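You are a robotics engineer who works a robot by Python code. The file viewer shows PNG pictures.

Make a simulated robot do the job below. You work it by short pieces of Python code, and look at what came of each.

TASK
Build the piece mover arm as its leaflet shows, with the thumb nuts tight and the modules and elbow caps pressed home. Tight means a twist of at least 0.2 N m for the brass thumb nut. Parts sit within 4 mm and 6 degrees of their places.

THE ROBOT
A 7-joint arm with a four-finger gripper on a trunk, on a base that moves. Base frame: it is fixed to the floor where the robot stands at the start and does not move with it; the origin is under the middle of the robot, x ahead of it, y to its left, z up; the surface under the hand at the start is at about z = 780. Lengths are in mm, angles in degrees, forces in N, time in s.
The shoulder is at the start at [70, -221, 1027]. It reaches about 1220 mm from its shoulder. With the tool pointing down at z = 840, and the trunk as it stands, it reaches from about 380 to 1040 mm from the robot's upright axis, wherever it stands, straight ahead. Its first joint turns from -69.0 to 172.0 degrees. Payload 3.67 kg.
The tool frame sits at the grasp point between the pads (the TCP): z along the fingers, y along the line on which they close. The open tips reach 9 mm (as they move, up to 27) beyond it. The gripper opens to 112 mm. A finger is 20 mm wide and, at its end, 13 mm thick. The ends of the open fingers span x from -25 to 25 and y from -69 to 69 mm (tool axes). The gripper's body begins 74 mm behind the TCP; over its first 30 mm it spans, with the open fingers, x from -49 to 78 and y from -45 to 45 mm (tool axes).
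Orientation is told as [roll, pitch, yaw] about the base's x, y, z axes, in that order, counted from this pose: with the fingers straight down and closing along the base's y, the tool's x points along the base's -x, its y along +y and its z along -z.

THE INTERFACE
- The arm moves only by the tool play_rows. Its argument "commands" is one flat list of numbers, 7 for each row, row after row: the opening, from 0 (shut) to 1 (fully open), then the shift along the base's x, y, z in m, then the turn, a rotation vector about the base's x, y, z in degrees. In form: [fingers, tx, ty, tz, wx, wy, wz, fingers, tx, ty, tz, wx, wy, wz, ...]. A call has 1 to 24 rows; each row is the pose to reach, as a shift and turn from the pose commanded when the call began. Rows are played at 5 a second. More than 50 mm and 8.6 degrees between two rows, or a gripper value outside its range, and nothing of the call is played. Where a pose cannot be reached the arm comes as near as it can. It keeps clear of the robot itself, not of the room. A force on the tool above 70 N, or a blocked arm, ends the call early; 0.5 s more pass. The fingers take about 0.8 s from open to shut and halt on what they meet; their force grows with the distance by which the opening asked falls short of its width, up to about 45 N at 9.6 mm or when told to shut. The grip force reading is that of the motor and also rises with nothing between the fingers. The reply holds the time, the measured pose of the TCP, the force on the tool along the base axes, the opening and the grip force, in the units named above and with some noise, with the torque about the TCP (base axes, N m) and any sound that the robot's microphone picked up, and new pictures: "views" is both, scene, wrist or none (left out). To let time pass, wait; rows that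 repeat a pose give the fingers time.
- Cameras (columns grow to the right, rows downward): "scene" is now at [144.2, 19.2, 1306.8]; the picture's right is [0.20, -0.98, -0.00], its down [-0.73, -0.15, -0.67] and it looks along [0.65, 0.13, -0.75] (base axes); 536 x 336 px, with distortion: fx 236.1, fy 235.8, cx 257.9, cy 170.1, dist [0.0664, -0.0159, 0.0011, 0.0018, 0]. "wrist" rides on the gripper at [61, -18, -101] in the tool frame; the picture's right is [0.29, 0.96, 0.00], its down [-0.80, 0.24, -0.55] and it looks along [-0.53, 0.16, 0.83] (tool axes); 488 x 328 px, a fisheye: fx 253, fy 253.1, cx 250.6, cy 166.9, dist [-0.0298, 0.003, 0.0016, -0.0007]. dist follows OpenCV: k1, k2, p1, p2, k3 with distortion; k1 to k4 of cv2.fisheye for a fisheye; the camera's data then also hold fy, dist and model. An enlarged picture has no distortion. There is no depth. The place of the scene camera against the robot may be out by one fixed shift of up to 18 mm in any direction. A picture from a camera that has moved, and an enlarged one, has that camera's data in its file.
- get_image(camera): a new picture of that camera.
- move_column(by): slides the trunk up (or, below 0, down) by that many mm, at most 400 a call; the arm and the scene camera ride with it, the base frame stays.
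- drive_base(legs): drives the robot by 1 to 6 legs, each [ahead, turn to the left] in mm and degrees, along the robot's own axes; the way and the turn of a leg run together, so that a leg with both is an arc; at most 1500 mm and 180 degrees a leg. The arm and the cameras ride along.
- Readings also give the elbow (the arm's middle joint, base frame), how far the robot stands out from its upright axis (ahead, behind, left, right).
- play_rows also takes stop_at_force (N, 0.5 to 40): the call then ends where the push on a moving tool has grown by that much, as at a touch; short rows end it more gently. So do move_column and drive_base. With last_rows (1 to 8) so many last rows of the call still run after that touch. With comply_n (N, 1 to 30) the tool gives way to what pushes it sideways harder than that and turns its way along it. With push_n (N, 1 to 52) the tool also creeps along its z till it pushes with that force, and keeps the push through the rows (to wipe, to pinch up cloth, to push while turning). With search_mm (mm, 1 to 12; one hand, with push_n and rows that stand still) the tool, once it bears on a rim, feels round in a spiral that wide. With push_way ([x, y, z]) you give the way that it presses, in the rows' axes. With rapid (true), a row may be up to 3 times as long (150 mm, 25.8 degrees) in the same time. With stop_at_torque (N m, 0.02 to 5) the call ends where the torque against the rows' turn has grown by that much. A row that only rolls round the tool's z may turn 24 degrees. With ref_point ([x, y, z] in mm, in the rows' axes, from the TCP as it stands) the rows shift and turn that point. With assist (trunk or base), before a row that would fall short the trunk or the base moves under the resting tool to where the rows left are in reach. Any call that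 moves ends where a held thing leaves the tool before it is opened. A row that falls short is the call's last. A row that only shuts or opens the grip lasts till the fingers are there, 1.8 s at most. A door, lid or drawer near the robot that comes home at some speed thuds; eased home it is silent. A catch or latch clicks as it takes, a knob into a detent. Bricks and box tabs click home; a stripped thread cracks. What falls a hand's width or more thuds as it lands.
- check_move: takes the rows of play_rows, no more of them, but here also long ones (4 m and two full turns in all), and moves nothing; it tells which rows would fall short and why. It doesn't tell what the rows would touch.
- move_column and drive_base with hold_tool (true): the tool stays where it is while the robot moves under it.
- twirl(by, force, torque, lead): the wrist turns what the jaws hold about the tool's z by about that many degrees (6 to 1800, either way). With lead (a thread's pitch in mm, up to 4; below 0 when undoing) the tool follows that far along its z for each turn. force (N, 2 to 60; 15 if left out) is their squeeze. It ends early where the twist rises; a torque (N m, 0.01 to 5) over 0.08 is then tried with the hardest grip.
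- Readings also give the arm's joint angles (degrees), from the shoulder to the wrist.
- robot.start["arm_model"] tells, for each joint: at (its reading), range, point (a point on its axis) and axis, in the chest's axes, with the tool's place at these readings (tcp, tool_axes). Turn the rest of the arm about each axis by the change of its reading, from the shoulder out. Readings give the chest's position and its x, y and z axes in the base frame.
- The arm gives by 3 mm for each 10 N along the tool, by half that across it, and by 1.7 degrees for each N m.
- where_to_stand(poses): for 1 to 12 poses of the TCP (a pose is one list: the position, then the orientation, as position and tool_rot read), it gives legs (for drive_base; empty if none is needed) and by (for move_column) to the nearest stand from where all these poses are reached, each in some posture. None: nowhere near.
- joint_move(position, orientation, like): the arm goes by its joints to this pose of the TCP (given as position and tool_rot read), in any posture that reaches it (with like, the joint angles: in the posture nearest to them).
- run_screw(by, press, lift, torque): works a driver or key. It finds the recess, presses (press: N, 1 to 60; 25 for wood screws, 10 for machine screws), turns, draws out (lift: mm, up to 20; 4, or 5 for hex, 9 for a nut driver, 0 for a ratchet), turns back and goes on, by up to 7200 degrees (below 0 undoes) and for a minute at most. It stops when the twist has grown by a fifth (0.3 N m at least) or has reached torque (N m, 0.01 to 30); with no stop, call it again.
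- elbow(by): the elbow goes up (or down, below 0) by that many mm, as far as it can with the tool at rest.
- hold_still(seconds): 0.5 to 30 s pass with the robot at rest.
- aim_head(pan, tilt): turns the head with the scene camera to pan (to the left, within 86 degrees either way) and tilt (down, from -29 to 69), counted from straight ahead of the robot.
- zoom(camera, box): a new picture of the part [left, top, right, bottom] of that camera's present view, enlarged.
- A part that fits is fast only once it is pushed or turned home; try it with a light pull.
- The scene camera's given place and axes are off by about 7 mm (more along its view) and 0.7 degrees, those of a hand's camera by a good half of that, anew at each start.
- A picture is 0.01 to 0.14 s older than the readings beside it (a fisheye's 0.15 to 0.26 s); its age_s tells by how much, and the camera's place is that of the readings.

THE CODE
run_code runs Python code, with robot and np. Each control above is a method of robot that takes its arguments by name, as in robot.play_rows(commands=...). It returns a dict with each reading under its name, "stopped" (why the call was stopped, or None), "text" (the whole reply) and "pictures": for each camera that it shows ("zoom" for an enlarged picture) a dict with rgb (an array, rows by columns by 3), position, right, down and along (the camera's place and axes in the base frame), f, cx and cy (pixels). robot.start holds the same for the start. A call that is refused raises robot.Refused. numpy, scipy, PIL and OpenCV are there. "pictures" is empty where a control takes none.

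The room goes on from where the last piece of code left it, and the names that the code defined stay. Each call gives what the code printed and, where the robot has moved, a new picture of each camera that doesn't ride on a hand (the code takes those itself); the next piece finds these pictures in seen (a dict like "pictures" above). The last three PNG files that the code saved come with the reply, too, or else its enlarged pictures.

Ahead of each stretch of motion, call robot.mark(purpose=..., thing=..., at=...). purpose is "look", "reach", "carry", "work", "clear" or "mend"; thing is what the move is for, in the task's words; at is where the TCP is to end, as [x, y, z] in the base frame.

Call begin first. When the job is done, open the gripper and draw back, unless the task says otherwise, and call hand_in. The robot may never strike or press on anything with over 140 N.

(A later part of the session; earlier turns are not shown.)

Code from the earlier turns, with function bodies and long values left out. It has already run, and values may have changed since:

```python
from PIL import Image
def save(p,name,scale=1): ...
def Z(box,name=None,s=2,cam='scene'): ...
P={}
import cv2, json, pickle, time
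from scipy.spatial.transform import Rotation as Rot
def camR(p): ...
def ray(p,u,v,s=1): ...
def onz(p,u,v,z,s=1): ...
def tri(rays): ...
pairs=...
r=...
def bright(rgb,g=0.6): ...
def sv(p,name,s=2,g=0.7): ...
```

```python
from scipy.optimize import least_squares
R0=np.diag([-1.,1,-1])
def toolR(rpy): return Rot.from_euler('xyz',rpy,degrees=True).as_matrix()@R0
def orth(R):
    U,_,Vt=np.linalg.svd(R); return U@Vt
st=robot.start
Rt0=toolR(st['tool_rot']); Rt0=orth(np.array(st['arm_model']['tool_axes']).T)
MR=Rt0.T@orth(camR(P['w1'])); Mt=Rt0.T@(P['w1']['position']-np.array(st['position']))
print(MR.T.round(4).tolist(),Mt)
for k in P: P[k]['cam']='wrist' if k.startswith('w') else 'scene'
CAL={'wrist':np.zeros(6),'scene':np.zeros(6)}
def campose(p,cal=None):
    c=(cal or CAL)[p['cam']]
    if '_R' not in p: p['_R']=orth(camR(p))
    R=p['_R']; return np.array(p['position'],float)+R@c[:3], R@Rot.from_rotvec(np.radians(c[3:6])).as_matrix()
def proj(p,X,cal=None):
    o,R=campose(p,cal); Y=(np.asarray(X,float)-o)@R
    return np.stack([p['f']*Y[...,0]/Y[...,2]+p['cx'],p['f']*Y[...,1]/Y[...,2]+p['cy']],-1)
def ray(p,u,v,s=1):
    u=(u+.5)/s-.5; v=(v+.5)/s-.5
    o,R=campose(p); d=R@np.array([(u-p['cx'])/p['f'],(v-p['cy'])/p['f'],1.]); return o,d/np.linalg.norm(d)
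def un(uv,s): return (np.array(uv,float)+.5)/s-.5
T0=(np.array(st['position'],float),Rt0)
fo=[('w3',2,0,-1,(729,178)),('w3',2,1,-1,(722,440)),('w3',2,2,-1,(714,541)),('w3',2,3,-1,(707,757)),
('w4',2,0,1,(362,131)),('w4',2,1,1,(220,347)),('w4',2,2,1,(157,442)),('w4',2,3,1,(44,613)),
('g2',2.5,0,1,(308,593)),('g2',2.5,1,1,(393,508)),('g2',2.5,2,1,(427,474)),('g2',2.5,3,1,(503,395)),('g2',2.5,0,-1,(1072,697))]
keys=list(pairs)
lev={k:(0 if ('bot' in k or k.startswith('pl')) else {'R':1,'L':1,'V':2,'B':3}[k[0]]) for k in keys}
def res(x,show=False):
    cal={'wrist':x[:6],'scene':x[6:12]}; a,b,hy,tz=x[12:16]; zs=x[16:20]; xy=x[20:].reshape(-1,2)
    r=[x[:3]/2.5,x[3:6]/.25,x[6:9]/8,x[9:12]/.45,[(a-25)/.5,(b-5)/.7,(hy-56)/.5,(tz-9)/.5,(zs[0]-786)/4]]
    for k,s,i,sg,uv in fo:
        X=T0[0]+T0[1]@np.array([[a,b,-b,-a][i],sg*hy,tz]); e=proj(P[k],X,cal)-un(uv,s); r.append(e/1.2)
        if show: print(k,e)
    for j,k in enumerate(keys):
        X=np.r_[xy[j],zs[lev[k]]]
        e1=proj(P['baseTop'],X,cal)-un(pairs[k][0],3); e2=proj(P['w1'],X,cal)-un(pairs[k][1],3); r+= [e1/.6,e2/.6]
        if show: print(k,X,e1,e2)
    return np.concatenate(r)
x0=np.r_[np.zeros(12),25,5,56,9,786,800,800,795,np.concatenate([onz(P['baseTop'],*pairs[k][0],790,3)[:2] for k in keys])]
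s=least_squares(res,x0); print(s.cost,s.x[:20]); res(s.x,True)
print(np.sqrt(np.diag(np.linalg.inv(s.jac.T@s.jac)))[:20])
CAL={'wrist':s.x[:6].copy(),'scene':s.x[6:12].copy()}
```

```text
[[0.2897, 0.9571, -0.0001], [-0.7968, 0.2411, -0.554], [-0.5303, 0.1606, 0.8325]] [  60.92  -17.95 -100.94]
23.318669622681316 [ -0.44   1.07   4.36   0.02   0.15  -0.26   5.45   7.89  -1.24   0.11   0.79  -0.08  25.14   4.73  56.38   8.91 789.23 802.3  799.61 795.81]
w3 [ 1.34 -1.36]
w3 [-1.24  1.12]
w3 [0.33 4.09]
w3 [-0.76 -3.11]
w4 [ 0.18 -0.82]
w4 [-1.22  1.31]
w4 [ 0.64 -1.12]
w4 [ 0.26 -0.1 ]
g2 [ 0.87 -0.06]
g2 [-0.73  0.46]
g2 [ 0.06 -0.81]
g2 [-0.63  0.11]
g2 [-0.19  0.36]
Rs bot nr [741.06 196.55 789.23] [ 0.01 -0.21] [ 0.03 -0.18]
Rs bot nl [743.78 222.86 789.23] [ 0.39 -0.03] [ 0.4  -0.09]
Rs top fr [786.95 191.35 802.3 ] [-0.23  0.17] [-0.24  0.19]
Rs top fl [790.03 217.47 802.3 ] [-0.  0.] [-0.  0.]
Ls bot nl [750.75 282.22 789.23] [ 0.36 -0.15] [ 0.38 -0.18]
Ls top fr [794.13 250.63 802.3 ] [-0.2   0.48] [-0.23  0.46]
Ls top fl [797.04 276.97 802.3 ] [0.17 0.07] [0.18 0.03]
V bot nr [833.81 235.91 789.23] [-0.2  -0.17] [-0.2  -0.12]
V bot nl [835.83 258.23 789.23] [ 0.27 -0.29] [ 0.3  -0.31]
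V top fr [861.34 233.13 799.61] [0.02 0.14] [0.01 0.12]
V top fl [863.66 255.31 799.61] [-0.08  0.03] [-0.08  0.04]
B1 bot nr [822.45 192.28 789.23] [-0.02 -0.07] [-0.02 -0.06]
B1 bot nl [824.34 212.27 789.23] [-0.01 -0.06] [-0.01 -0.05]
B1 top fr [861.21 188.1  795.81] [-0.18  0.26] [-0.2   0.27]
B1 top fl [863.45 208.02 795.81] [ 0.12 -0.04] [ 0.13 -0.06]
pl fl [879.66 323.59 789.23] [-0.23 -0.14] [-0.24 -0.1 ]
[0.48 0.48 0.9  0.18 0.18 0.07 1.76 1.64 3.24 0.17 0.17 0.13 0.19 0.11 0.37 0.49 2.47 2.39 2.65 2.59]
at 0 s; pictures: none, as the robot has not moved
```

```python
ZT=783.5; ZP=789.2
def hgt(p,base_xy,u,v,s):
    o,d=ray(p,u,v,s); t=np.dot(np.array(base_xy[:2])-o[:2],d[:2])/np.dot(d[:2],d[:2]); return o+t*d
def O(k,u,v,z): return onz(P[k],u,v,z,3)
print('plate',O('baseBot',288,430,ZP),O('baseBot',1353,698,ZP),O('baseTop',1356,355,ZP),O('baseTop',368,157,ZP), 'thick',hgt(P['baseBot'],O('baseBot',1353,698,ZP),1352,716,3))
for n,b,t in [('studL',(433,395),(401,140)),('studF',(543,718),(513,460)),('studR',(1006,517),(1000,265))]:
    B=O('baseTop',*b,ZP); print(n,B,hgt(P['baseTop'],B,*t,3))
B=O('baseBot',860,468,ZP); print('post',B,hgt(P['baseBot'],B,815,236,3))
B=O('baseTop',468,250,ZP); print('pumpsock',B,hgt(P['baseTop'],B,464,190,3))
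print('B2',[O('baseTop',*q,795.8) for q in [(1155,293),(1262,313),(1087,408),(1197,430)]])
B=O('r1',583,880,ZT); print('pump',B,hgt(P['r1'],B,657,648,3),hgt(P['r1'],B,670,608,3))
c=[O('r1',*q,ZT) for q in [(797,930),(880,993),(968,925)]]; print('valve',c,hgt(P['r1'],c[0],848,800,3),hgt(P['r1'],(c[0]+c[2])/2,960,735,3))
c=[O('mid',*q,ZT) for q in [(249,435),(323,446)]]; print('drv1',c,hgt(P['mid'],c[0],252,343,3)); z=hgt(P['mid'],c[0],252,343,3)[2]
print([O('mid',*q,z) for q in [(252,343),(329,351),(366,256)]],[O('mid',*q,z+6) for q in [(263,302),(332,315),(295,223),(361,232)]])
print('drv2',[O('mid',*q,z) for q in [(774,252),(941,313),(968,270)]])
print('tray',[O('mid',*q,ZT+25) for q in [(305,535),(1005,760),(1160,432),(500,240)]],O('mid',300,640,ZT))
print('leaf bottom',O('baseTop',512,100,ZT),O('mid',1445,380,ZT))
print('cap1',O('mid',484,207,ZT+13),'cap2',O('r3',528,630,ZT+13),O('r3',528,678,ZT))
print('nuts',[O('r1',*q,ZT+10) for q in [(419,367),(962,317),(1346,466)]])
print('link1',O('r3',693,335,ZT+6),O('r3',1464,445,ZT+6),'link2',O('r1',754,114,ZT+6),O('r1',605,640,ZT+6))
print('armY',O('r3',734,737,ZT+10),O('r3',1208,768,ZT+18),'armP',O('mid',394,960,ZT+10),O('mid',88,725,ZT+10))
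print('servoA',[O('baseBot',*q,ZT) for q in [(211,756),(312,700)]],'servoB',[O('r3',*q,ZT) for q in [(347,316),(452,347),(545,190)]])
print('burnt',[O('r3',*q,ZT) for q in [(1249,110),(1439,218),(1497,165)]])
for q,t in [((549,740),(505,585)),((785,828),(749,675)),((1029,918),(1002,766))]:
    B=O('baseBot',*q,ZT+6); print('spacer',B,hgt(P['baseBot'],B,*t,3))
B=O('r3',217,582,ZT+6); print('stem',B,[hgt(P['r3'],B,*t,3) for t in [(209,503),(199,395),(193,328),(189,288)]])
print('top plate',[O('r2',*q,ZT+20) for q in [(604,78),(1241,260),(1153,990),(420,765),(713,395)]])
pl=Z([215,5,365,135]); pl['cam']='scene'; P['leaf']=pl
def Z(box,name=None,s=2,cam='scene',g=0.7):
    r=robot.zoom(camera=cam,box=list(map(float,box)))
    p=r['pictures']['zoom']; p['cam']=cam
    if name: sv(p,name,s,g)
    return p
a=onz(pl,178,497,ZT,2);b=onz(pl,736,630,ZT,2);print(a,b)
for H in (950,980,1010,1040): print(H,onz(pl,245,38,H,2),onz(pl,884,130,H,2),np.linalg.norm(onz(pl,245,38,H,2)-onz(pl,884,130,H,2)),np.linalg.norm(a-b))
```

```text
plate [604.03 355.09 789.2 ] [580.87 158.35 789.2 ] [856.08 126.6  789.2 ] [879.59 323.44 789.2 ] thick [580.74 158.74 784.81]
studL [809.12 288.03 789.2 ] [809.35 287.45 842.13]
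studF [725.91 242.27 789.2 ] [726.06 241.86 842.07]
studR [795.68 178.48 789.2 ] [795.76 178.14 841.4 ]
post [615.37 255.07 789.2 ] [615.53 254.75 842.39]
pumpsock [854.01 295.48 789.2 ] [854.26 294.84 802.16]
B2 [array([858.06, 164.69, 795.8 ]), array([856.03, 144.26, 795.8 ]), array([821.07, 169.34, 795.8 ]), array([818.78, 148.82, 795.8 ])]
pump [599.13 -92.1  783.5 ] [599.25 -91.55 832.6 ] [599.27 -91.49 840.55]
valve [array([ 595.92, -122.18,  783.5 ]), array([ 586.61, -133.49,  783.5 ]), array([ 601.81, -146.19,  783.5 ])] [ 595.94 -122.12  811.9 ] [ 598.97 -133.85  824.78]
drv1 [array([775.17, 100.91, 783.5 ]), array([774.88,  87.9 , 783.5 ])] [775.13 101.18 803.34]
[array([775.13, 101.18, 803.34]), array([775.7 ,  88.02, 803.34]), array([803.07,  85.89, 803.34])] [array([778.85, 100.16, 809.34]), array([777.77,  88.15, 809.34]), array([801.75,  98.43, 809.34]), array([801.6 ,  86.88, 809.34])]
drv2 [array([818.97,  16.59, 803.34]), array([807.79, -13.16, 803.34]), array([820.86, -16.88, 803.34])]
tray [array([721.44,  83.54, 808.5 ]), array([691.15, -30.63, 808.5 ]), array([776.47, -50.76, 808.5 ]), array([805.48,  63.2 , 808.5 ])] [724.4   83.65 783.5 ]
leaf bottom [912.74 305.5  783.5 ] [ 833.72 -102.63  783.5 ]
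cap1 [830.65  68.51 796.5 ] cap2 [509.23  97.65 796.5 ] [509.85  97.91 783.5 ]
nuts [array([690.45, -63.66, 793.5 ]), array([ 719.43, -147.22,  793.5 ]), array([ 697.58, -203.69,  793.5 ])]
link1 [577.77  85.29 789.5 ] [579.89 -38.54 789.5 ] link2 [ 766.95 -116.55  789.5 ] [641.57 -93.5  789.5 ]
armY [498.3   64.17 793.5 ] [501.08  -4.91 801.5 ] armP [643.93  56.46 793.5 ] [686.08 112.09 793.5 ]
servoA [array([535.51, 339.36, 783.5 ]), array([550.38, 328.37, 783.5 ])] servoB [array([575.45, 142.44, 783.5 ]), array([572.4, 124.1, 783.5]), array([609.61, 116.57, 783.5 ])]
burnt [array([652.58,   2.05, 783.5 ]), array([633.89, -31.77, 783.5 ]), array([648.2, -40.6, 783.5])]
spacer [545.22 283.61 789.5 ] [545.45 283.27 825.84]
spacer [535.17 239.81 789.5 ] [535.27 239.64 825.67]
spacer [525.33 196.17 789.5 ] [525.37 196.09 825.72]
stem [513.71 147.45 789.5 ] [array([513.73, 147.4 , 808.86]), array([513.8 , 147.21, 833.95]), array([513.85, 147.07, 848.77]), array([513.86, 147.04, 857.38])]
top plate [array([558.53, -71.3 , 803.5 ]), array([ 541.49, -173.36,  803.5 ]), array([ 410.13, -151.44,  803.5 ]), array([424.57, -49.  , 803.5 ]), array([498.03, -90.  , 803.5 ])]
[909.84 306.67 783.5 ] [ 835.08 -104.43  783.5 ]
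950 [1395.86  374.4   950.  ] [1286.19 -182.91  950.  ] 568.00115973002 417.84332509044276
980 [1288.86  343.6   980.  ] [1188.53 -166.28  980.  ] 519.6569133741219 417.84332509044276
1010 [1181.86  312.8  1010.  ] [1090.86 -149.65 1010.  ] 471.31266701822375 417.84332509044276
1040 [1074.86  282.   1040.  ] [ 993.2  -133.01 1040.  ] 422.9684206623257 417.84332509044276
at 0 s; pictures: 030_zoom.png
```

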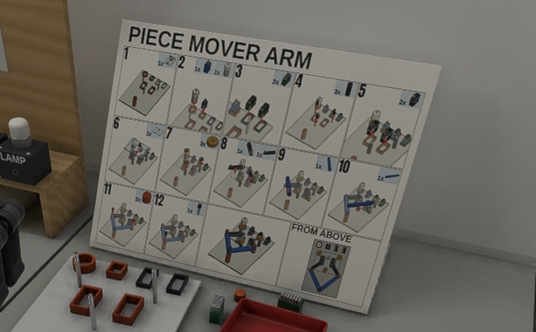

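```python
def on_toolx(p,u,v,s,x,T):
    o,d=ray(p,u,v,s); o=T[1].T@(o-T[0]); d=T[1].T@d; return o+d*(x-o[0])/d[0]
def on_tooly(p,u,v,s,y,T):
    o,d=ray(p,u,v,s); o=T[1].T@(o-T[0]); d=T[1].T@d; return o+d*(y-o[1])/d[1]
for x in (25,26,28,32):
    print(x,[on_toolx(P['g2'],*q,2.5,x,T0) for q in [(663,73),(1072,398),(62,268)]])
print('wrist distal +y',tri([ray(P['w2'],952,633,3),ray(P['g2'],62,268,2.5)]))
X=tri([ray(P['w2'],952,633,3),ray(P['g2'],62,268,2.5)])[0]; print(T0[1].T@(X-T0[0]))
for x in (28,30,32,34): print('base joint wrist',on_toolx(P['w2'],820,1235,3,x,T0), on_toolx(P['g2'],663,73,2.5,x,T0))
print('pad top',on_tooly(P['w4'],750,550,2,56,T0),on_tooly(P['w4'],515,785,2,56,T0))
print('knuckle',[on_toolx(P['g2'],*q,2.5,25,T0) for q in [(1017,375),(1135,420),(1100,450),(1060,335),(218,535),(240,572),(295,588),(110,320),(9,232)]])
def rows_to(pos,yaw,op=1):
    d=(np.array(pos)-st['position'])/1000
    n=max(1,int(np.ceil(abs(yaw)/90)))
    return sum([[op,*(d*(i+1)/n),0,0,yaw*(i+1)/n] for i in range(n)],[])
for pos,yaw in [((599,-92,840),0),((599,-92,840),40),((599,-134,840),-40),((854,295,840),-7),((498,-90,840),81),((498,-90,840),-99),((785,235,860),-170),((814,0,830),69),((814,0,830),-111),((838,157,830),-7)]:
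    print(pos,yaw,robot.check_move(commands=[float(c) for c in rows_to(pos,yaw)])['text'])
```

```text
25 [array([ 25.  , -27.42, -76.46]), array([ 25.  , -68.33, -38.96]), array([ 25.  ,  69.26, -39.45])]
26 [array([ 26.  , -28.16, -77.05]), array([ 26.  , -68.94, -39.67]), array([ 26.  ,  68.19, -40.15])]
28 [array([ 28.  , -29.66, -78.22]), array([ 28.  , -70.16, -41.09]), array([ 28.  ,  66.06, -41.57])]
32 [array([ 32.  , -32.65, -80.57]), array([ 32.  , -72.62, -43.93]), array([ 32.  ,  61.79, -44.41])]
wrist distal +y (array([ 441.35,  334.54, 1088.55]), [np.float64(0.22602637425705716), np.float64(0.22602637425664687)])
[ 26.47  67.82 -40.67]
base joint wrist [ 28.    25.12 -79.1 ] [ 28.   -29.66 -78.22]
base joint wrist [ 30.    22.25 -80.37] [ 30.   -31.15 -79.39]
base joint wrist [ 32.    19.38 -81.64] [ 32.   -32.65 -80.57]
base joint wrist [ 34.    16.51 -82.91] [ 34.   -34.14 -81.74]
pad top [ 24.72  56.   -37.19] [  6.22  56.   -36.76]
knuckle [array([ 25.  , -61.74, -41.3 ]), array([ 25.  , -76.06, -36.9 ]), array([ 25.  , -70.25, -31.8 ]), array([ 25.  , -68.98, -47.77]), array([25.  , 66.76,  0.94]), array([25.  , 66.33,  7.01]), array([25.  , 58.62,  8.54]), array([ 25.  ,  66.08, -32.38]), array([ 25.  ,  74.4 , -43.87])]
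(599, -92, 840) 0 every row is in reach
(599, -92, 840) 40 every row is in reach
(599, -134, 840) -40 every row is in reach
(854, 295, 840) -7 every row is in reach
(498, -90, 840) 81 every row is in reach
(498, -90, 840) -99 every row is in reach
(785, 235, 860) -170 every row is in reach
(814, 0, 830) 69 would fall short: row 1 (row 1: joint 7 at its end (1 is at the shoulder); short by 59.0 mm and 9.0 degrees; another posture of the arm reaches the last pose; with assist the robot looks for a place from which the rows are in reach)
(814, 0, 830) -111 every row is in reach
(838, 157, 830) -7 every row is in reach
at 0 s; pictures: scene
```

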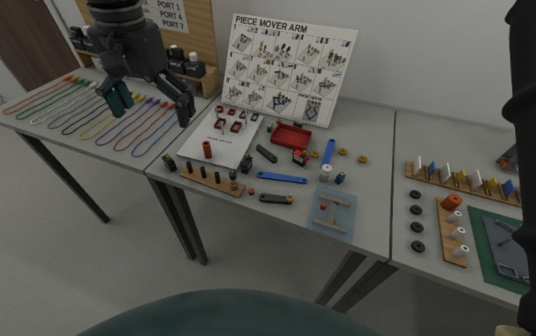

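```python
lib=r'''
from scipy.ndimage import map_coordinates, gaussian_filter
import scipy.sparse as sp
def Rz(a): a=np.radians(a); c,s=np.cos(a),np.sin(a); return np.array([[c,-s,0],[s,c,0],[0,0,1.]])
def tipz(w): return -28.2+np.sqrt(55**2-(w/2-15.5)**2)
RAW={'scene':robot.start['pictures']['scene']}
def rawproj(p,X):
    o,R=campose(p); Y=(np.atleast_2d(X)-o)@R; k=np.array(p['dist'],float)
    if p['model']=='fisheye':
        r=np.hypot(Y[:,0],Y[:,1]); th=np.arctan2(r,Y[:,2]); d=th*(1+k[0]*th**2+k[1]*th**4+k[2]*th**6+k[3]*th**8); xy=Y[:,:2]*(d/np.maximum(r,1e-9))[:,None]
    else:
        x,y=Y[:,0]/Y[:,2],Y[:,1]/Y[:,2]; r2=x*x+y*y; g=1+k[0]*r2+k[1]*r2*r2
        xy=np.c_[x*g+2*k[2]*x*y+k[3]*(r2+2*x*x),y*g+k[2]*(r2+2*y*y)+2*k[3]*x*y]
    return np.c_[p['f']*xy[:,0]+p['cx'],p['fy']*xy[:,1]+p['cy']],Y[:,2]
ST={'n':0,'open':112.,'raw':{}}
def rawpic(cam):
    if cam not in ST['raw']:
        p=robot.get_image(camera=cam)['pictures'][cam]; p['cam']=cam; ST['raw'][cam]=p
    return ST['raw'][cam]
def toolpose():
    p=rawpic('wrist'); R=orth(camR(p))@MR.T; return np.array(p['position'])-R@Mt,R
def look(cam,X,rad,name=None,s=2,g=.7,n=1):
    p=rawpic(cam); X=np.array(X,float); o,R=campose(p); uv,z=rawproj(p,X); uv=uv[0]; H,W=p['rgb'].shape[:2]
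    if z[0]<=0 or not(0<uv[0]<W and 0<uv[1]<H): return None
    h=p['f']*rad/np.linalg.norm(X-o); w=h*(1.6 if cam=='scene' else 1)
    box=[max(0,uv[0]-w),max(0,uv[1]-h),min(W,uv[0]+w),min(H,uv[1]+h)]
    q=Z(box,None,cam=cam)
    if n>1: q['rgb']=np.mean([q['rgb']]+[Z(box,None,cam=cam)['rgb'] for i in range(n-1)],0)
    q['T']=toolpose(); q['open']=ST['open']; q['pose']=ST['n']
    if name: sv(q,name,s,g)
    return q
class Rec(dict):
    def __init__(s,d): s.d=d; s.used=set()
    def __getitem__(s,k): s.used.add(k); return s.d[k]
def addobj(name,kind,fn,edges='sil',solid=True): OBJ[name]=dict(kind=kind,fn=fn,edges=edges,solid=solid,live=True)
def grip_prims(T,w):
    o,R=T; tz=tipz(w); L=[]
    for sy in(-1,1):
        for sx in(-1,1):
            L.append(('box',o+R@[sx*15,sy*(w/2+6),tz-46],R,np.array([21.5,14.5,47])))
            L.append(('box',o+R@[sx*15,sy*(w/2+12.5),tz-59],R,np.array([24,20,20])))
            a=np.array([sx*15,sy*28,-77.2]);b=np.array([sx*15,sy*(w/2+12.5),tz-49]); z=(b-a)/np.linalg.norm(b-a); x=np.array([1.,0,0]); y=np.cross(z,x)
            L.append(('box',o+R@(a-y*sy*3),R@np.c_[x,y,z],np.array([22,23,55])))
        L.append(('box',o+R@[0,sy*28,-90],R,np.array([58,24,24])))
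    L.append(('box',o+R@[0,0,-200],R,np.array([62,92,126])))
    return L
def hits(prim,o,X,eps):
    kind,c,R,S=prim; a=(R.T@(o-c)); b=(X-c)@R; d=b-a; n=np.linalg.norm(d,axis=1); d=np.where(abs(d)<1e-9,1e-9,d)
    t1=(0-a[2])/d[:,2]; t2=(S[2]-a[2])/d[:,2]; lo=np.minimum(t1,t2); hi=np.maximum(t1,t2)
    if kind=='box':
        for i in(0,1):
            t1=(-S[i]/2-a[i])/d[:,i]; t2=(S[i]/2-a[i])/d[:,i]; lo=np.maximum(lo,np.minimum(t1,t2)); hi=np.minimum(hi,np.maximum(t1,t2))
    else:
        A=d[:,0]**2+d[:,1]**2; B=a[0]*d[:,0]+a[1]*d[:,1]; C=a[0]**2+a[1]**2-(S[0]/2)**2; D=B*B-A*C; q=np.sqrt(np.maximum(D,0))
        lo=np.maximum(lo,(-B-q)/A); hi=np.where(D>0,np.minimum(hi,(-B+q)/A),-1)
    return (hi>lo)&(hi>0)&(lo<1-eps/n)
def samples(name,p,step=3):
    ob=OBJ[name]; c,R,S=ob['fn'](V); o,_=campose(p); a=R.T@(o-c); mm=np.linalg.norm(a)/p['f']*step; E=ob['edges']; L=[];Tn=[]
    def seg(A,B,m=1.0):
        A=np.array(A,float);B=np.array(B,float); ln=np.linalg.norm((B-A)*S*[.5,.5,1]); m=max(m,mm*.8)
        if ln<=2*m: return
        n=min(60,max(1,int((ln-2*m)/mm)))
        for t in m/ln+(np.arange(n)+.5)/n*(1-2*m/ln): L.append(A+t*(B-A)); Tn.append(B-A)
    if ob['kind']=='box':
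        C=[(1,-1),(1,1),(-1,1),(-1,-1)]; vis=[a[0]>S[0]/2,a[1]>S[1]/2,a[0]<-S[0]/2,a[1]<-S[1]/2]
        for i in range(4):
            A,B=C[i],C[(i+1)%4]
            if 'long' in E and i%2==0: continue
            if 'top' in E or ('sil' in E and not vis[i]): seg((*A,1),(*B,1))
            if ('sil' in E or 'bot' in E) and vis[i] and 'nobot' not in E: seg((*A,0),(*B,0))
            if 'sil' in E and 'long' not in E and vis[i]!=vis[(i+1)%4]: seg((*B,0),(*B,1))
    else:
        r=S[0]/2; n=int(np.clip(2*np.pi*r/mm,12,90))
        for f in (np.arange(n)+.5)*2*np.pi/n:
            u=np.array([np.cos(f),np.sin(f)]); front=u@a[:2]>r
            if 'half' in E and u[0]<0: continue
            if 'top' in E or ('sil' in E and not front and 'notop' not in E): L.append([*u,1]); Tn.append([-u[1],u[0],0])
            if 'sil' in E and front and 'nobot' not in E: L.append([*u,0]); Tn.append([-u[1],u[0],0])
        D=np.hypot(a[0],a[1])
        if ('sil' in E or 'side' in E) and D>r*1.05:
            for sg in(-1,1):
                f=np.arctan2(a[1],a[0])+sg*np.arccos(r/D)
                if 'half' in E and np.cos(f)<0: continue
                seg((np.cos(f),np.sin(f),0),(np.cos(f),np.sin(f),1))
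    if not L: return np.zeros((0,3)),np.zeros((0,3))
    return np.array(L,float),np.array(Tn,float)
def world(name,L,v=None):
    c,R,S=OBJ[name]['fn'](v or V); return c+(L*S*[.5,.5,1])@R.T
def visible(name,p,margin=2.5):
    L,Tn=samples(name,p)
    if len(L)==0: return L,np.zeros((0,2)),np.zeros((0,2))
    X=world(name,L); o,R=campose(p); uv=proj(p,X); t=proj(p,world(name,L+1e-3*Tn))-uv; t/=np.linalg.norm(t,axis=1)[:,None]+1e-12; N=np.c_[t[:,1],-t[:,0]]
    H,W=p['rgb'].shape[:2]; z=(X-o)@R[:,2]; ok=(z>10)&(uv[:,0]>6)&(uv[:,0]<W-7)&(uv[:,1]>6)&(uv[:,1]<H-7)
    if ok.any():
        pr=[(b['kind'],*b['fn'](V)) for k,b in OBJ.items() if b['live'] and b['solid'] and k!=name]
        if 'T' in p: pr+=grip_prims(p['T'],p['open'])
        off=(N@R[:,:2].T)*(z/p['f']*margin)[:,None]
        for q in pr:
            for sg in(-1,1): ok&=~hits(q,o,X+sg*off,2.5)
    return L[ok],uv[ok],N[ok]
def grads(p):
    if '_g' not in p:
        I=np.asarray(p['rgb'],float); I=255*(I/255)**.8
        p['_g']=[(gaussian_filter(I[...,c],1.0,order=(0,1)),gaussian_filter(I[...,c],1.0,order=(1,0))) for c in range(3)]
    return p['_g']
def gnorm(p,uv,N):
    G=np.array([map_coordinates(gx,[uv[...,1],uv[...,0]],order=1)*N[...,0]+map_coordinates(gy,[uv[...,1],uv[...,0]],order=1)*N[...,1] for gx,gy in grads(p)])
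    m=G.mean(0); return np.sqrt(m**2+2*((G-m)**2).mean(0))
def detect(p,names,shift=0,w=2.5,thr=1.2,show=False):
    D={n:visible(n,p) for n in names}; D={n:d for n,d in D.items() if len(d[0])>=3}
    if not D: return []
    sh=np.zeros(2)
    if shift:
        uv=np.vstack([d[1] for d in D.values()]); N=np.vstack([d[2] for d in D.values()]); k=max(1,len(uv)//300); uv=uv[::k];N=N[::k]
        g=np.arange(-shift,shift+.1,1.); S=np.array([(a,b) for a in g for b in g])
        sc=np.sqrt(gnorm(p,uv[None]+S[:,None],N[None])).mean(1); sh=S[np.argmax(sc-1e-3*np.linalg.norm(S,axis=1))]
        if show: print(names[0],'shift',sh)
    out=[]; ts=np.arange(-w-.25,w+.26,.25)
    for n,(L,uv,N) in D.items():
        Tt=np.c_[-N[:,1],N[:,0]]; base=uv+sh
        G=np.mean([gnorm(p,base[:,None]+ts[None,:,None]*N[:,None]+e*Tt[:,None],N[:,None]) for e in(-1,0,1)],0)
        pk=(G[:,1:-1]>=G[:,:-2])&(G[:,1:-1]>G[:,2:]); sc=np.where(pk,G[:,1:-1]*np.exp(-.5*(ts[1:-1]/w)**2),0); i=sc.argmax(1)+1; j=np.arange(len(L)); g0=G[j,i]
        ok=(sc.max(1)>0)&(g0>thr); wg=np.maximum(G-.8*g0[:,None],0)*(abs(ts[None]-ts[i][:,None])<=1.3); t=(wg*ts).sum(1)/(wg.sum(1)+1e-9)
        if ok.sum()>=3: out.append(dict(p=p,name=n,L=L[ok],N=N[ok],q=(base+t[:,None]*N)[ok],sig=(.35*np.sqrt(1+(2.5/g0)**2)*np.sqrt(1+ok.sum()/15))[ok]))
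    return out
def calv(v): return {c:np.array([v[c[0]+'c%d'%i] for i in range(6)]) for c in('wrist','scene')}
def pproj(p,X,v):
    c=p['cam'][0]; cal={p['cam']:np.array([v[c+'c%d'%i] for i in range(6)])}
    k=c+'p%s_'%p.get('pose',0)
    if k+'0' in V: cal[p['cam']]=cal[p['cam']]+np.array([v[k+str(i)] for i in range(6)])
    return proj(p,X,cal)
def ores(ob,v):
    if 'fn' in ob: return ob['fn'](v)
    return ((pproj(ob['p'],world(ob['name'],ob['L'],v),v)-ob['q'])*ob['N']).sum(1)/ob['sig']
def solve(obs,free,it=4,show=True):
    global CAL
    deps=[]
    for ob in obs: r=Rec(V); ores(ob,r); deps.append(r.used)
    used=set().union(*deps); free=[k for k in V if k in used and (free(k) if callable(free) else k in free)]; ix={k:i for i,k in enumerate(free)}; n=len(free)
    for _ in range(it):
        A=np.zeros((n,n));b=np.zeros(n);cost=0;m=0
        for ob,dp in zip(obs,deps):
            ks=[k for k in dp if k in ix]
            if not ks: continue
            r=ores(ob,V); J=np.zeros((len(r),len(ks)))
            for j,k in enumerate(ks):
                x=V[k]; V[k]=x+1e-3; J[:,j]=(ores(ob,V)-r)/1e-3; V[k]=x
            if 'fn' in ob: w=1/(1+(r/3)**2)
            else:
                e=r*ob['sig']; w=1/(1+((e-np.median(e)*0)/(.7 if _>1 else 2.5))**2); cost+=np.abs(e).sum(); m+=len(e)
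            I=[ix[k] for k in ks]; A[np.ix_(I,I)]+=J.T@(J*w[:,None]); b[I]-=J.T@(w*r)
        for k,i in ix.items():
            mu,sg=PRI.get(k,(V[k],10.)); A[i,i]+=1/sg**2; b[i]-=(V[k]-mu)/sg**2
        dx=np.linalg.solve(A,b)
        for k,i in ix.items(): V[k]+=dx[i]
    CAL=calv(V); sd=np.sqrt(np.diag(np.linalg.inv(A))); SD.update(zip(free,sd))
    if show: print('fit: mean |e| %.2f px over %d'%(cost/max(m,1),m))
def pv(*pre): print('  '.join('%s=%.2f(%.2f)'%(k,V[k],SD.get(k,0)) for k in V if any(k.startswith(a) for a in pre)))
def overlay(p,name=None,s=2,names=None,obs=None,g=.7,pts=None):
    im=bright(p['rgb'],g); im=cv2.resize(im,None,fx=s,fy=s,interpolation=cv2.INTER_CUBIC)
    def dots(uv,col,r=1):
        for u in uv: cv2.circle(im,tuple(int(round(c)) for c in (u+.5)*s-.5),r,col,-1)
    for n in (names if names is not None else [k for k in OBJ if OBJ[k]['live'] and OBJ[k]['edges']]): dots(visible(n,p)[1],(0,255,0))
    for ob in obs or []:
        if ob.get('p') is p: dots(ob['q'],(255,0,255))
    if pts is not None: dots(proj(p,np.array(pts,float)),(255,255,0))
    if name: Image.fromarray(im).save(name)
    return im
def mont(ims,name,cols=None):
    cols=cols or len(ims); h=max(i.shape[0] for i in ims); w=max(i.shape[1] for i in ims); rows=-(-len(ims)//cols); M=np.zeros((rows*h,cols*w,3),np.uint8)
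    for k,i in enumerate(ims): M[k//cols*h:k//cols*h+i.shape[0],k%cols*w:k%cols*w+i.shape[1]]=i
    Image.fromarray(M).save(name)
'''
open('lib.py','w').write(lib)
V={};PRI={};SD={};OBJ={}
exec(lib)
for c in('wrist','scene'):
    for i in range(6):
        k=c[0]+'c%d'%i; V[k]=CAL[c][i]; PRI[k]=(0,([2.5,2.5,4,.3,.3,.3] if c=='wrist' else [9,9,10,.5,.5,.5])[i])
V.update(zt=783.5,zp=789.2,px=730.1,py=240.9,pth=-6.6,pL=277,pW=198.)
def PL(u,w,h=0,v=None):
    v=v or V; return np.array([v['px'],v['py'],v['zp']])+Rz(v['pth'])@[u,w,h]
def toPL(X): return Rz(V['pth']).T@(np.array(X)-[V['px'],V['py'],V['zp']])
addobj('plate','box',lambda v:(PL(0,0,-4.5,v),Rz(v['pth']),np.array([v['pL'],v['pW'],4.5])),'top',False)
def onplate(name,kind,u,w,dims,edges='sil',solid=True,pos=None,z0=0):
    pos=pos or name
    if pos==name: V[name+'.u']=u;V[name+'.v']=w
    addobj(name,kind,lambda v:(PL(v[pos+'.u'],v[pos+'.v'],z0,v),Rz(v['pth']),np.array([v[d] for d in dims])),edges,solid)
V.update({'ss.L':46.4,'ss.W':26.4,'ss.H':13,'vs.L':28,'vs.W':22.4,'vs.H':10.5,'ds.L':39,'ds.W':20,'ds.H':6.6,'ps.D':34,'ps.H':13,'post.D':22,'post.H':53,'post.d':13.5,'stud.D':6,'stud.H':52})
onplate('ssL','box',39.2,30,['ss.L','ss.W','ss.H']);onplate('ssR','box',39.2,-29.7,['ss.L','ss.W','ss.H'])
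onplate('vs','box',117.4,18.2,['vs.L','vs.W','vs.H']);onplate('ds1','box',117,-27.6,['ds.L','ds.W','ds.H']);onplate('ds2','box',117.4,-71.2,['ds.L','ds.W','ds.H'])
onplate('ps','cyl',117,68,['ps.D','ps.D','ps.H']);onplate('post','cyl',-115.5,.8,['post.D','post.D','post.H'])
onplate('posth','cyl',0,0,['post.d','post.d','post.H'],'top',False,'post')
for n,u,w in(('stF',-4,.5),('stL',73.3,55.5),('stR',72.4,-54.7)): onplate(n,'cyl',u,w,['stud.D','stud.D','stud.H'],'side')
a=look('scene',PL(70,0,10),62); b=look('wrist',PL(70,0,10),100)
overlay(a,'a.png');overlay(b,'b.png'); print(a['f'],b['f'],toolpose())
```

```text
2313.3 1073.4 (array([ 467.8,  266.7, 1047.9]), array([[-1.,  0.,  0.],
       [ 0.,  1., -0.],
       [-0., -0., -1.]]))
at 0 s; pictures: a.png, b.png
```

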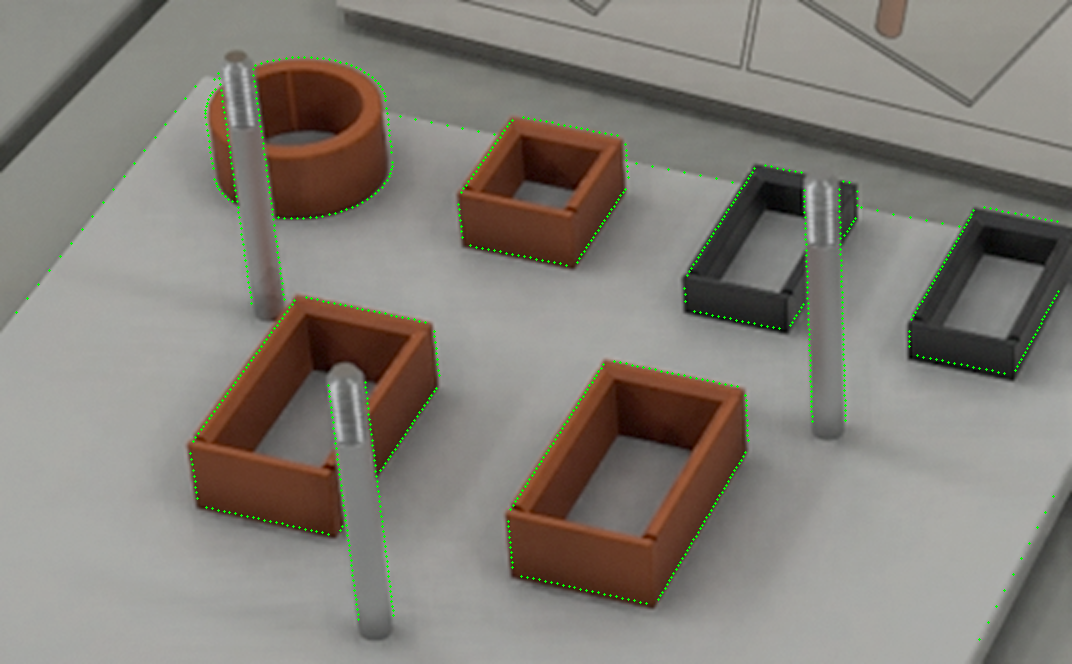

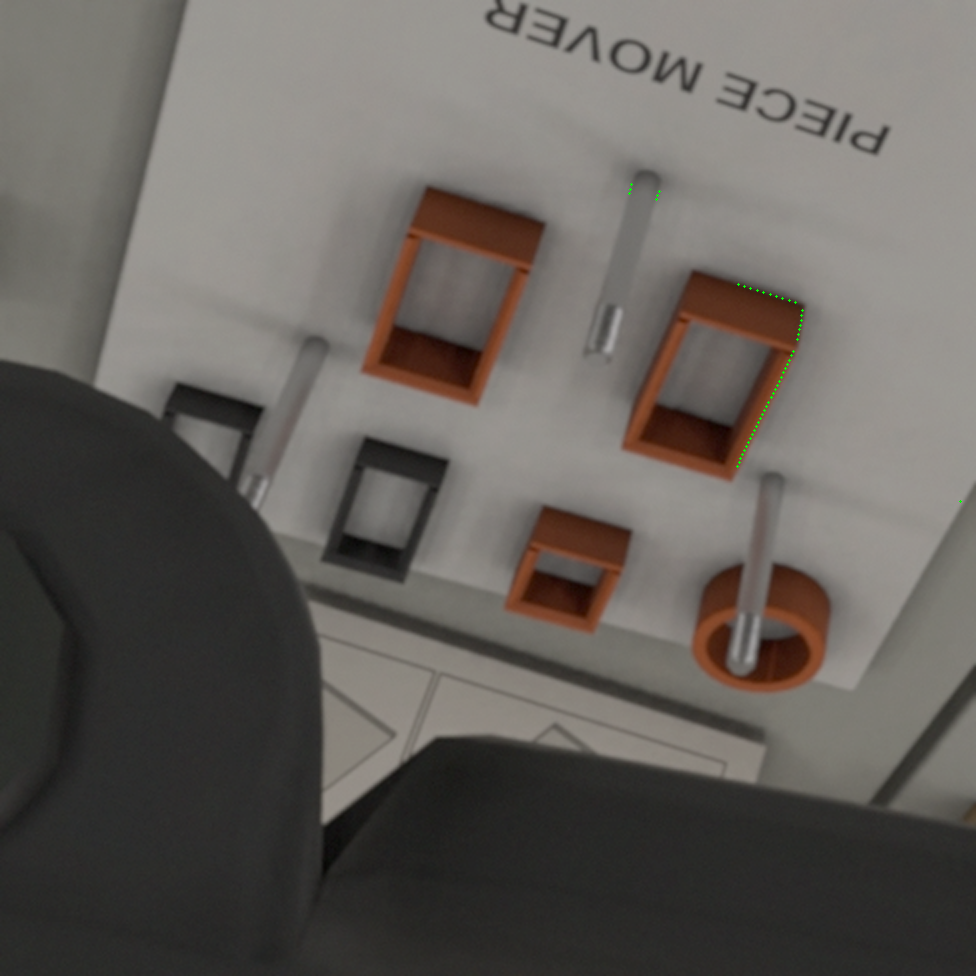

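```python
for q in [(440,738),(600,765),(900,803),(0,362),(200,440),(305,600),(320,820)]: print(q,on_toolx(b,*q,2,26,T0))
lib2=r'''
RX=np.array([[0,0,1.],[0,1,0],[-1,0,0]])
def grip_prims(T,w):
    o,R=T; tz=tipz(w); L=[]
    for sy in(-1,1):
        for sx in(-1,1):
            L.append(('box',o+R@[sx*15,sy*(w/2+6),tz-46],R,np.array([21,14,46.7])))
            L.append(('cyl',o+R@[sx*15-12,sy*(w/2+12.5),tz-49],R@RX,np.array([19,19,24])))
            a=np.array([sx*15,sy*28,-77.2]);b=np.array([sx*15,sy*(w/2+12.5),tz-49]); z=(b-a)/np.linalg.norm(b-a); x=np.array([1.,0,0]); y=np.cross(z,x)
            L.append(('box',o+R@(a-y*sy*3),R@np.c_[x,y,z],np.array([21,21,50])))
        L.append(('cyl',o+R@[-27,sy*28,-77.2],R@RX,np.array([19.5,19.5,54])))
    L.append(('box',o+R@[0,0,-200],R,np.array([53,80,120.5])))
    return L
'''
exec(lib2); open('lib2.py','w').write(lib2)
PART={}
def ppose(n,v):
    R=Rz(v[n+'.th'])
    if n+'.rx' in V: R=Rot.from_rotvec(np.radians([v[n+'.rx'],v[n+'.ry'],0])).as_matrix()@R
    z=v[n+'.z'] if n+'.z' in V else v['zt']+(v[PART[n]['dz']] if PART[n]['dz'] else 0)
    return np.array([v[n+'.x'],v[n+'.y'],z]),R
def ev(e,v): return v[e] if isinstance(e,str) else (e(v) if callable(e) else e)
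SHAPE={}
def part(n,shape,x,y,th=0,dz=None,z=None,tilt=None):
    V[n+'.x']=x;V[n+'.y']=y;V[n+'.th']=th; PART[n]=dict(shape=shape,dz=dz)
    if z is not None: V[n+'.z']=z
    if tilt is not None: V[n+'.rx'],V[n+'.ry']=tilt
    for s in SHAPE[shape]:
        def fn(v,s=s):
            o,R=ppose(n,v); off=np.array([ev(e,v) for e in s[2]],float); d=[ev(e,v) for e in s[3]]
            if len(d)==2: d=[d[0]]+d
            return o+R@off,(R@Rz(ev(s[6],v)) if len(s)>6 else R),np.array(d,float)
        addobj(n+':'+s[0],s[1],fn,s[4],s[5] if len(s)>5 else True)
def subs(n): return [k for k in OBJ if k.startswith(n+':') and OBJ[k]['edges']]
def retire(n):
    for k in OBJ:
        if k.startswith(n+':'): OBJ[k]['live']=False
V.update({'pump.D':24,'pump.D2':25,'pump.h':29,'pump.H':49,'valve.L':20,'valve.W':15,'valve.H':28,'drv.L':31,'drv.W':13.5,'drv.H':20,
 'nut.D':26,'nut.H':10,'nut.d':6.5,'cap.D':15,'cap.H':13,'link.L':125,'link.W':19,'link.H':6,'link.d1':13,'link.d2':8.5,
 'arm.L':70,'arm.W':20,'arm.H':10,'arm.s':7.5,'pin.D':7,'pin.H':22,'pin.H2':29,'col.D':16,'col.H':17,'sv.L':39,'sv.W':19,'sv.H':34,'sv.o':10,'sv.s':7,'sv.h':52,'sp.D':13,'sp.H':37,'sp.d':7,'rack':6,'stem.D':20,'stem.z':44,'stem.H':15,'stem.d':12})
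SHAPE['pump']=[('m','cyl',(0,0,0),('pump.D','pump.h'),'sil notop'),('h','cyl',(0,0,'pump.h'),('pump.D2',lambda v:v['pump.H']-v['pump.h']),'sil top'),('n','cyl',(0,0,'pump.H'),(4,8),'')]
SHAPE['valve']=[('b','box',(0,0,0),('valve.L','valve.W','valve.H'),'sil'),('c','cyl',(0,0,'valve.H'),(11,6),''),('n','cyl',(0,0,'valve.H'),(5,14),'')]
SHAPE['drv']=[('b','box',(0,0,0),('drv.L','drv.W','drv.H'),'sil'),('f','box',(0,0,'drv.H'),(26,12,6.5),'')]
SHAPE['nut']=[('b','cyl',(0,0,0),('nut.D','nut.H'),'sil'),('h','cyl',(0,0,0),('nut.d','nut.H'),'top',False)]
SHAPE['cap']=[('b','cyl',(0,0,0),('cap.D','cap.H'),'sil')]
SHAPE['sp']=[('b','cyl',(0,0,0),('sp.D','sp.H'),'sil'),('h','cyl',(0,0,0),('sp.d','sp.H'),'top',False)]
SHAPE['link']=[('b','box',(0,0,0),('link.L','link.W','link.H'),'sil long'),('e1','cyl',(lambda v:v['link.L']/2,0,0),('link.W','link.H'),'sil half',False),('e2','cyl',(lambda v:-v['link.L']/2,0,0),('link.W','link.H'),'sil half',False,180),
  ('h1','cyl',(lambda v:v['link.L']/2,0,0),('link.d1','link.H'),'top',False),('h2','cyl',(lambda v:-v['link.L']/2,0,0),('link.d2','link.H'),'top',False)]
ab=[('b','box',(lambda v:v['arm.L']/2,0,0),('arm.L','arm.W','arm.H'),'sil long'),('e1','cyl',('arm.L',0,0),('arm.W','arm.H'),'sil half',False),('e2','cyl',(0,0,0),('arm.W','arm.H'),'sil half',False,180),('s','box',(0,0,0),('arm.s','arm.s','arm.H'),'top',False)]
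SHAPE['armP']=ab+[('p','cyl',('arm.L',0,'arm.H'),('pin.D',lambda v:v['pin.H']-v['arm.H']),'side')]
SHAPE['armY']=ab+[('c','cyl',('arm.L',0,'arm.H'),('col.D',lambda v:v['col.H']-v['arm.H']),'sil'),('p','cyl',('arm.L',0,'col.H'),('pin.D',lambda v:v['pin.H2']-v['col.H']),'side')]
SHAPE['sv']=[('b','box',(0,0,0),('sv.L','sv.W','sv.H'),'sil'),('t','box',(0,0,26),(52,17,2.5),''),('c','cyl',('sv.o',0,'sv.H'),(13,4),''),('s','box',('sv.o',0,38),('sv.s','sv.s',lambda v:v['sv.h']-38),'',True,45)]
SHAPE['stem']=[('h','cyl',(0,0,'stem.z'),('stem.D','stem.H'),'sil'),('n','cyl',(0,0,59),(5,9),''),('s','cyl',(0,0,20),('stem.d',24),'')]
part('pump0','pump',599.2,-91.8);part('valve0','valve',598.9,-134.2,-40);part('d10','drv',789.4,93.5,-4.5);part('d20','drv',819.9,-.1,69.4)
for n,x,y in(('n10',690.4,-63.7),('n20',719.4,-147.2),('n30',697.6,-203.7)): part(n,'nut',x,y)
part('c10','cap',830.6,68.5);part('c20','cap',509.5,97.8)
part('l10','link',578.8,23.4,91);part('l20','link',704.3,-105,-10.4)
part('aY0','armY',498.3,64.2,-87.7);part('aP0','armP',643.9,56.5,52.8)
part('sA0','sv',554.5,349.6,233.6);part('sB0','sv',592.5,129.5,-11.3)
for n,x,y in(('sp10',545.3,283.4),('sp20',535.2,239.7),('sp30',525.3,196.1)): part(n,'sp',x,y,dz='rack')
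part('stem0','stem',513.8,147.2,dz='rack')
SHAPE['tray']=[('b','box',(0,0,0),(87,118,25),'')]; part('tray0','tray',748.6,16.3,-14.5)
SHAPE['bs']=[('b','box',(0,0,0),(52,19,36),'')]; part('burnt0','bs',650.4,-19.3,61)
ims=[overlay(look('scene',X,r),None,1.5) for X,r in [((640,-130,790),95),((790,30,790),70),((560,50,790),90),((540,260,800),85)]]
mont(ims,'a.png',2)
overlay(Z([20,0,320,270],None,cam='wrist')|{'T':toolpose(),'open':112},'b.png',2)
```

```text
(440, 738) [ 26.   -18.93 -76.25]
(600, 765) [ 26.   -16.35 -76.21]
(900, 803) [ 26.   -11.34 -75.89]
(0, 362) [ 26.   -28.09 -70.55]
(200, 440) [ 26.   -24.38 -71.35]
(305, 600) [ 26.   -21.7  -74.18]
(320, 820) [ 26.  -20.3 -78. ]
at 0 s; pictures: a.png, b.png
```

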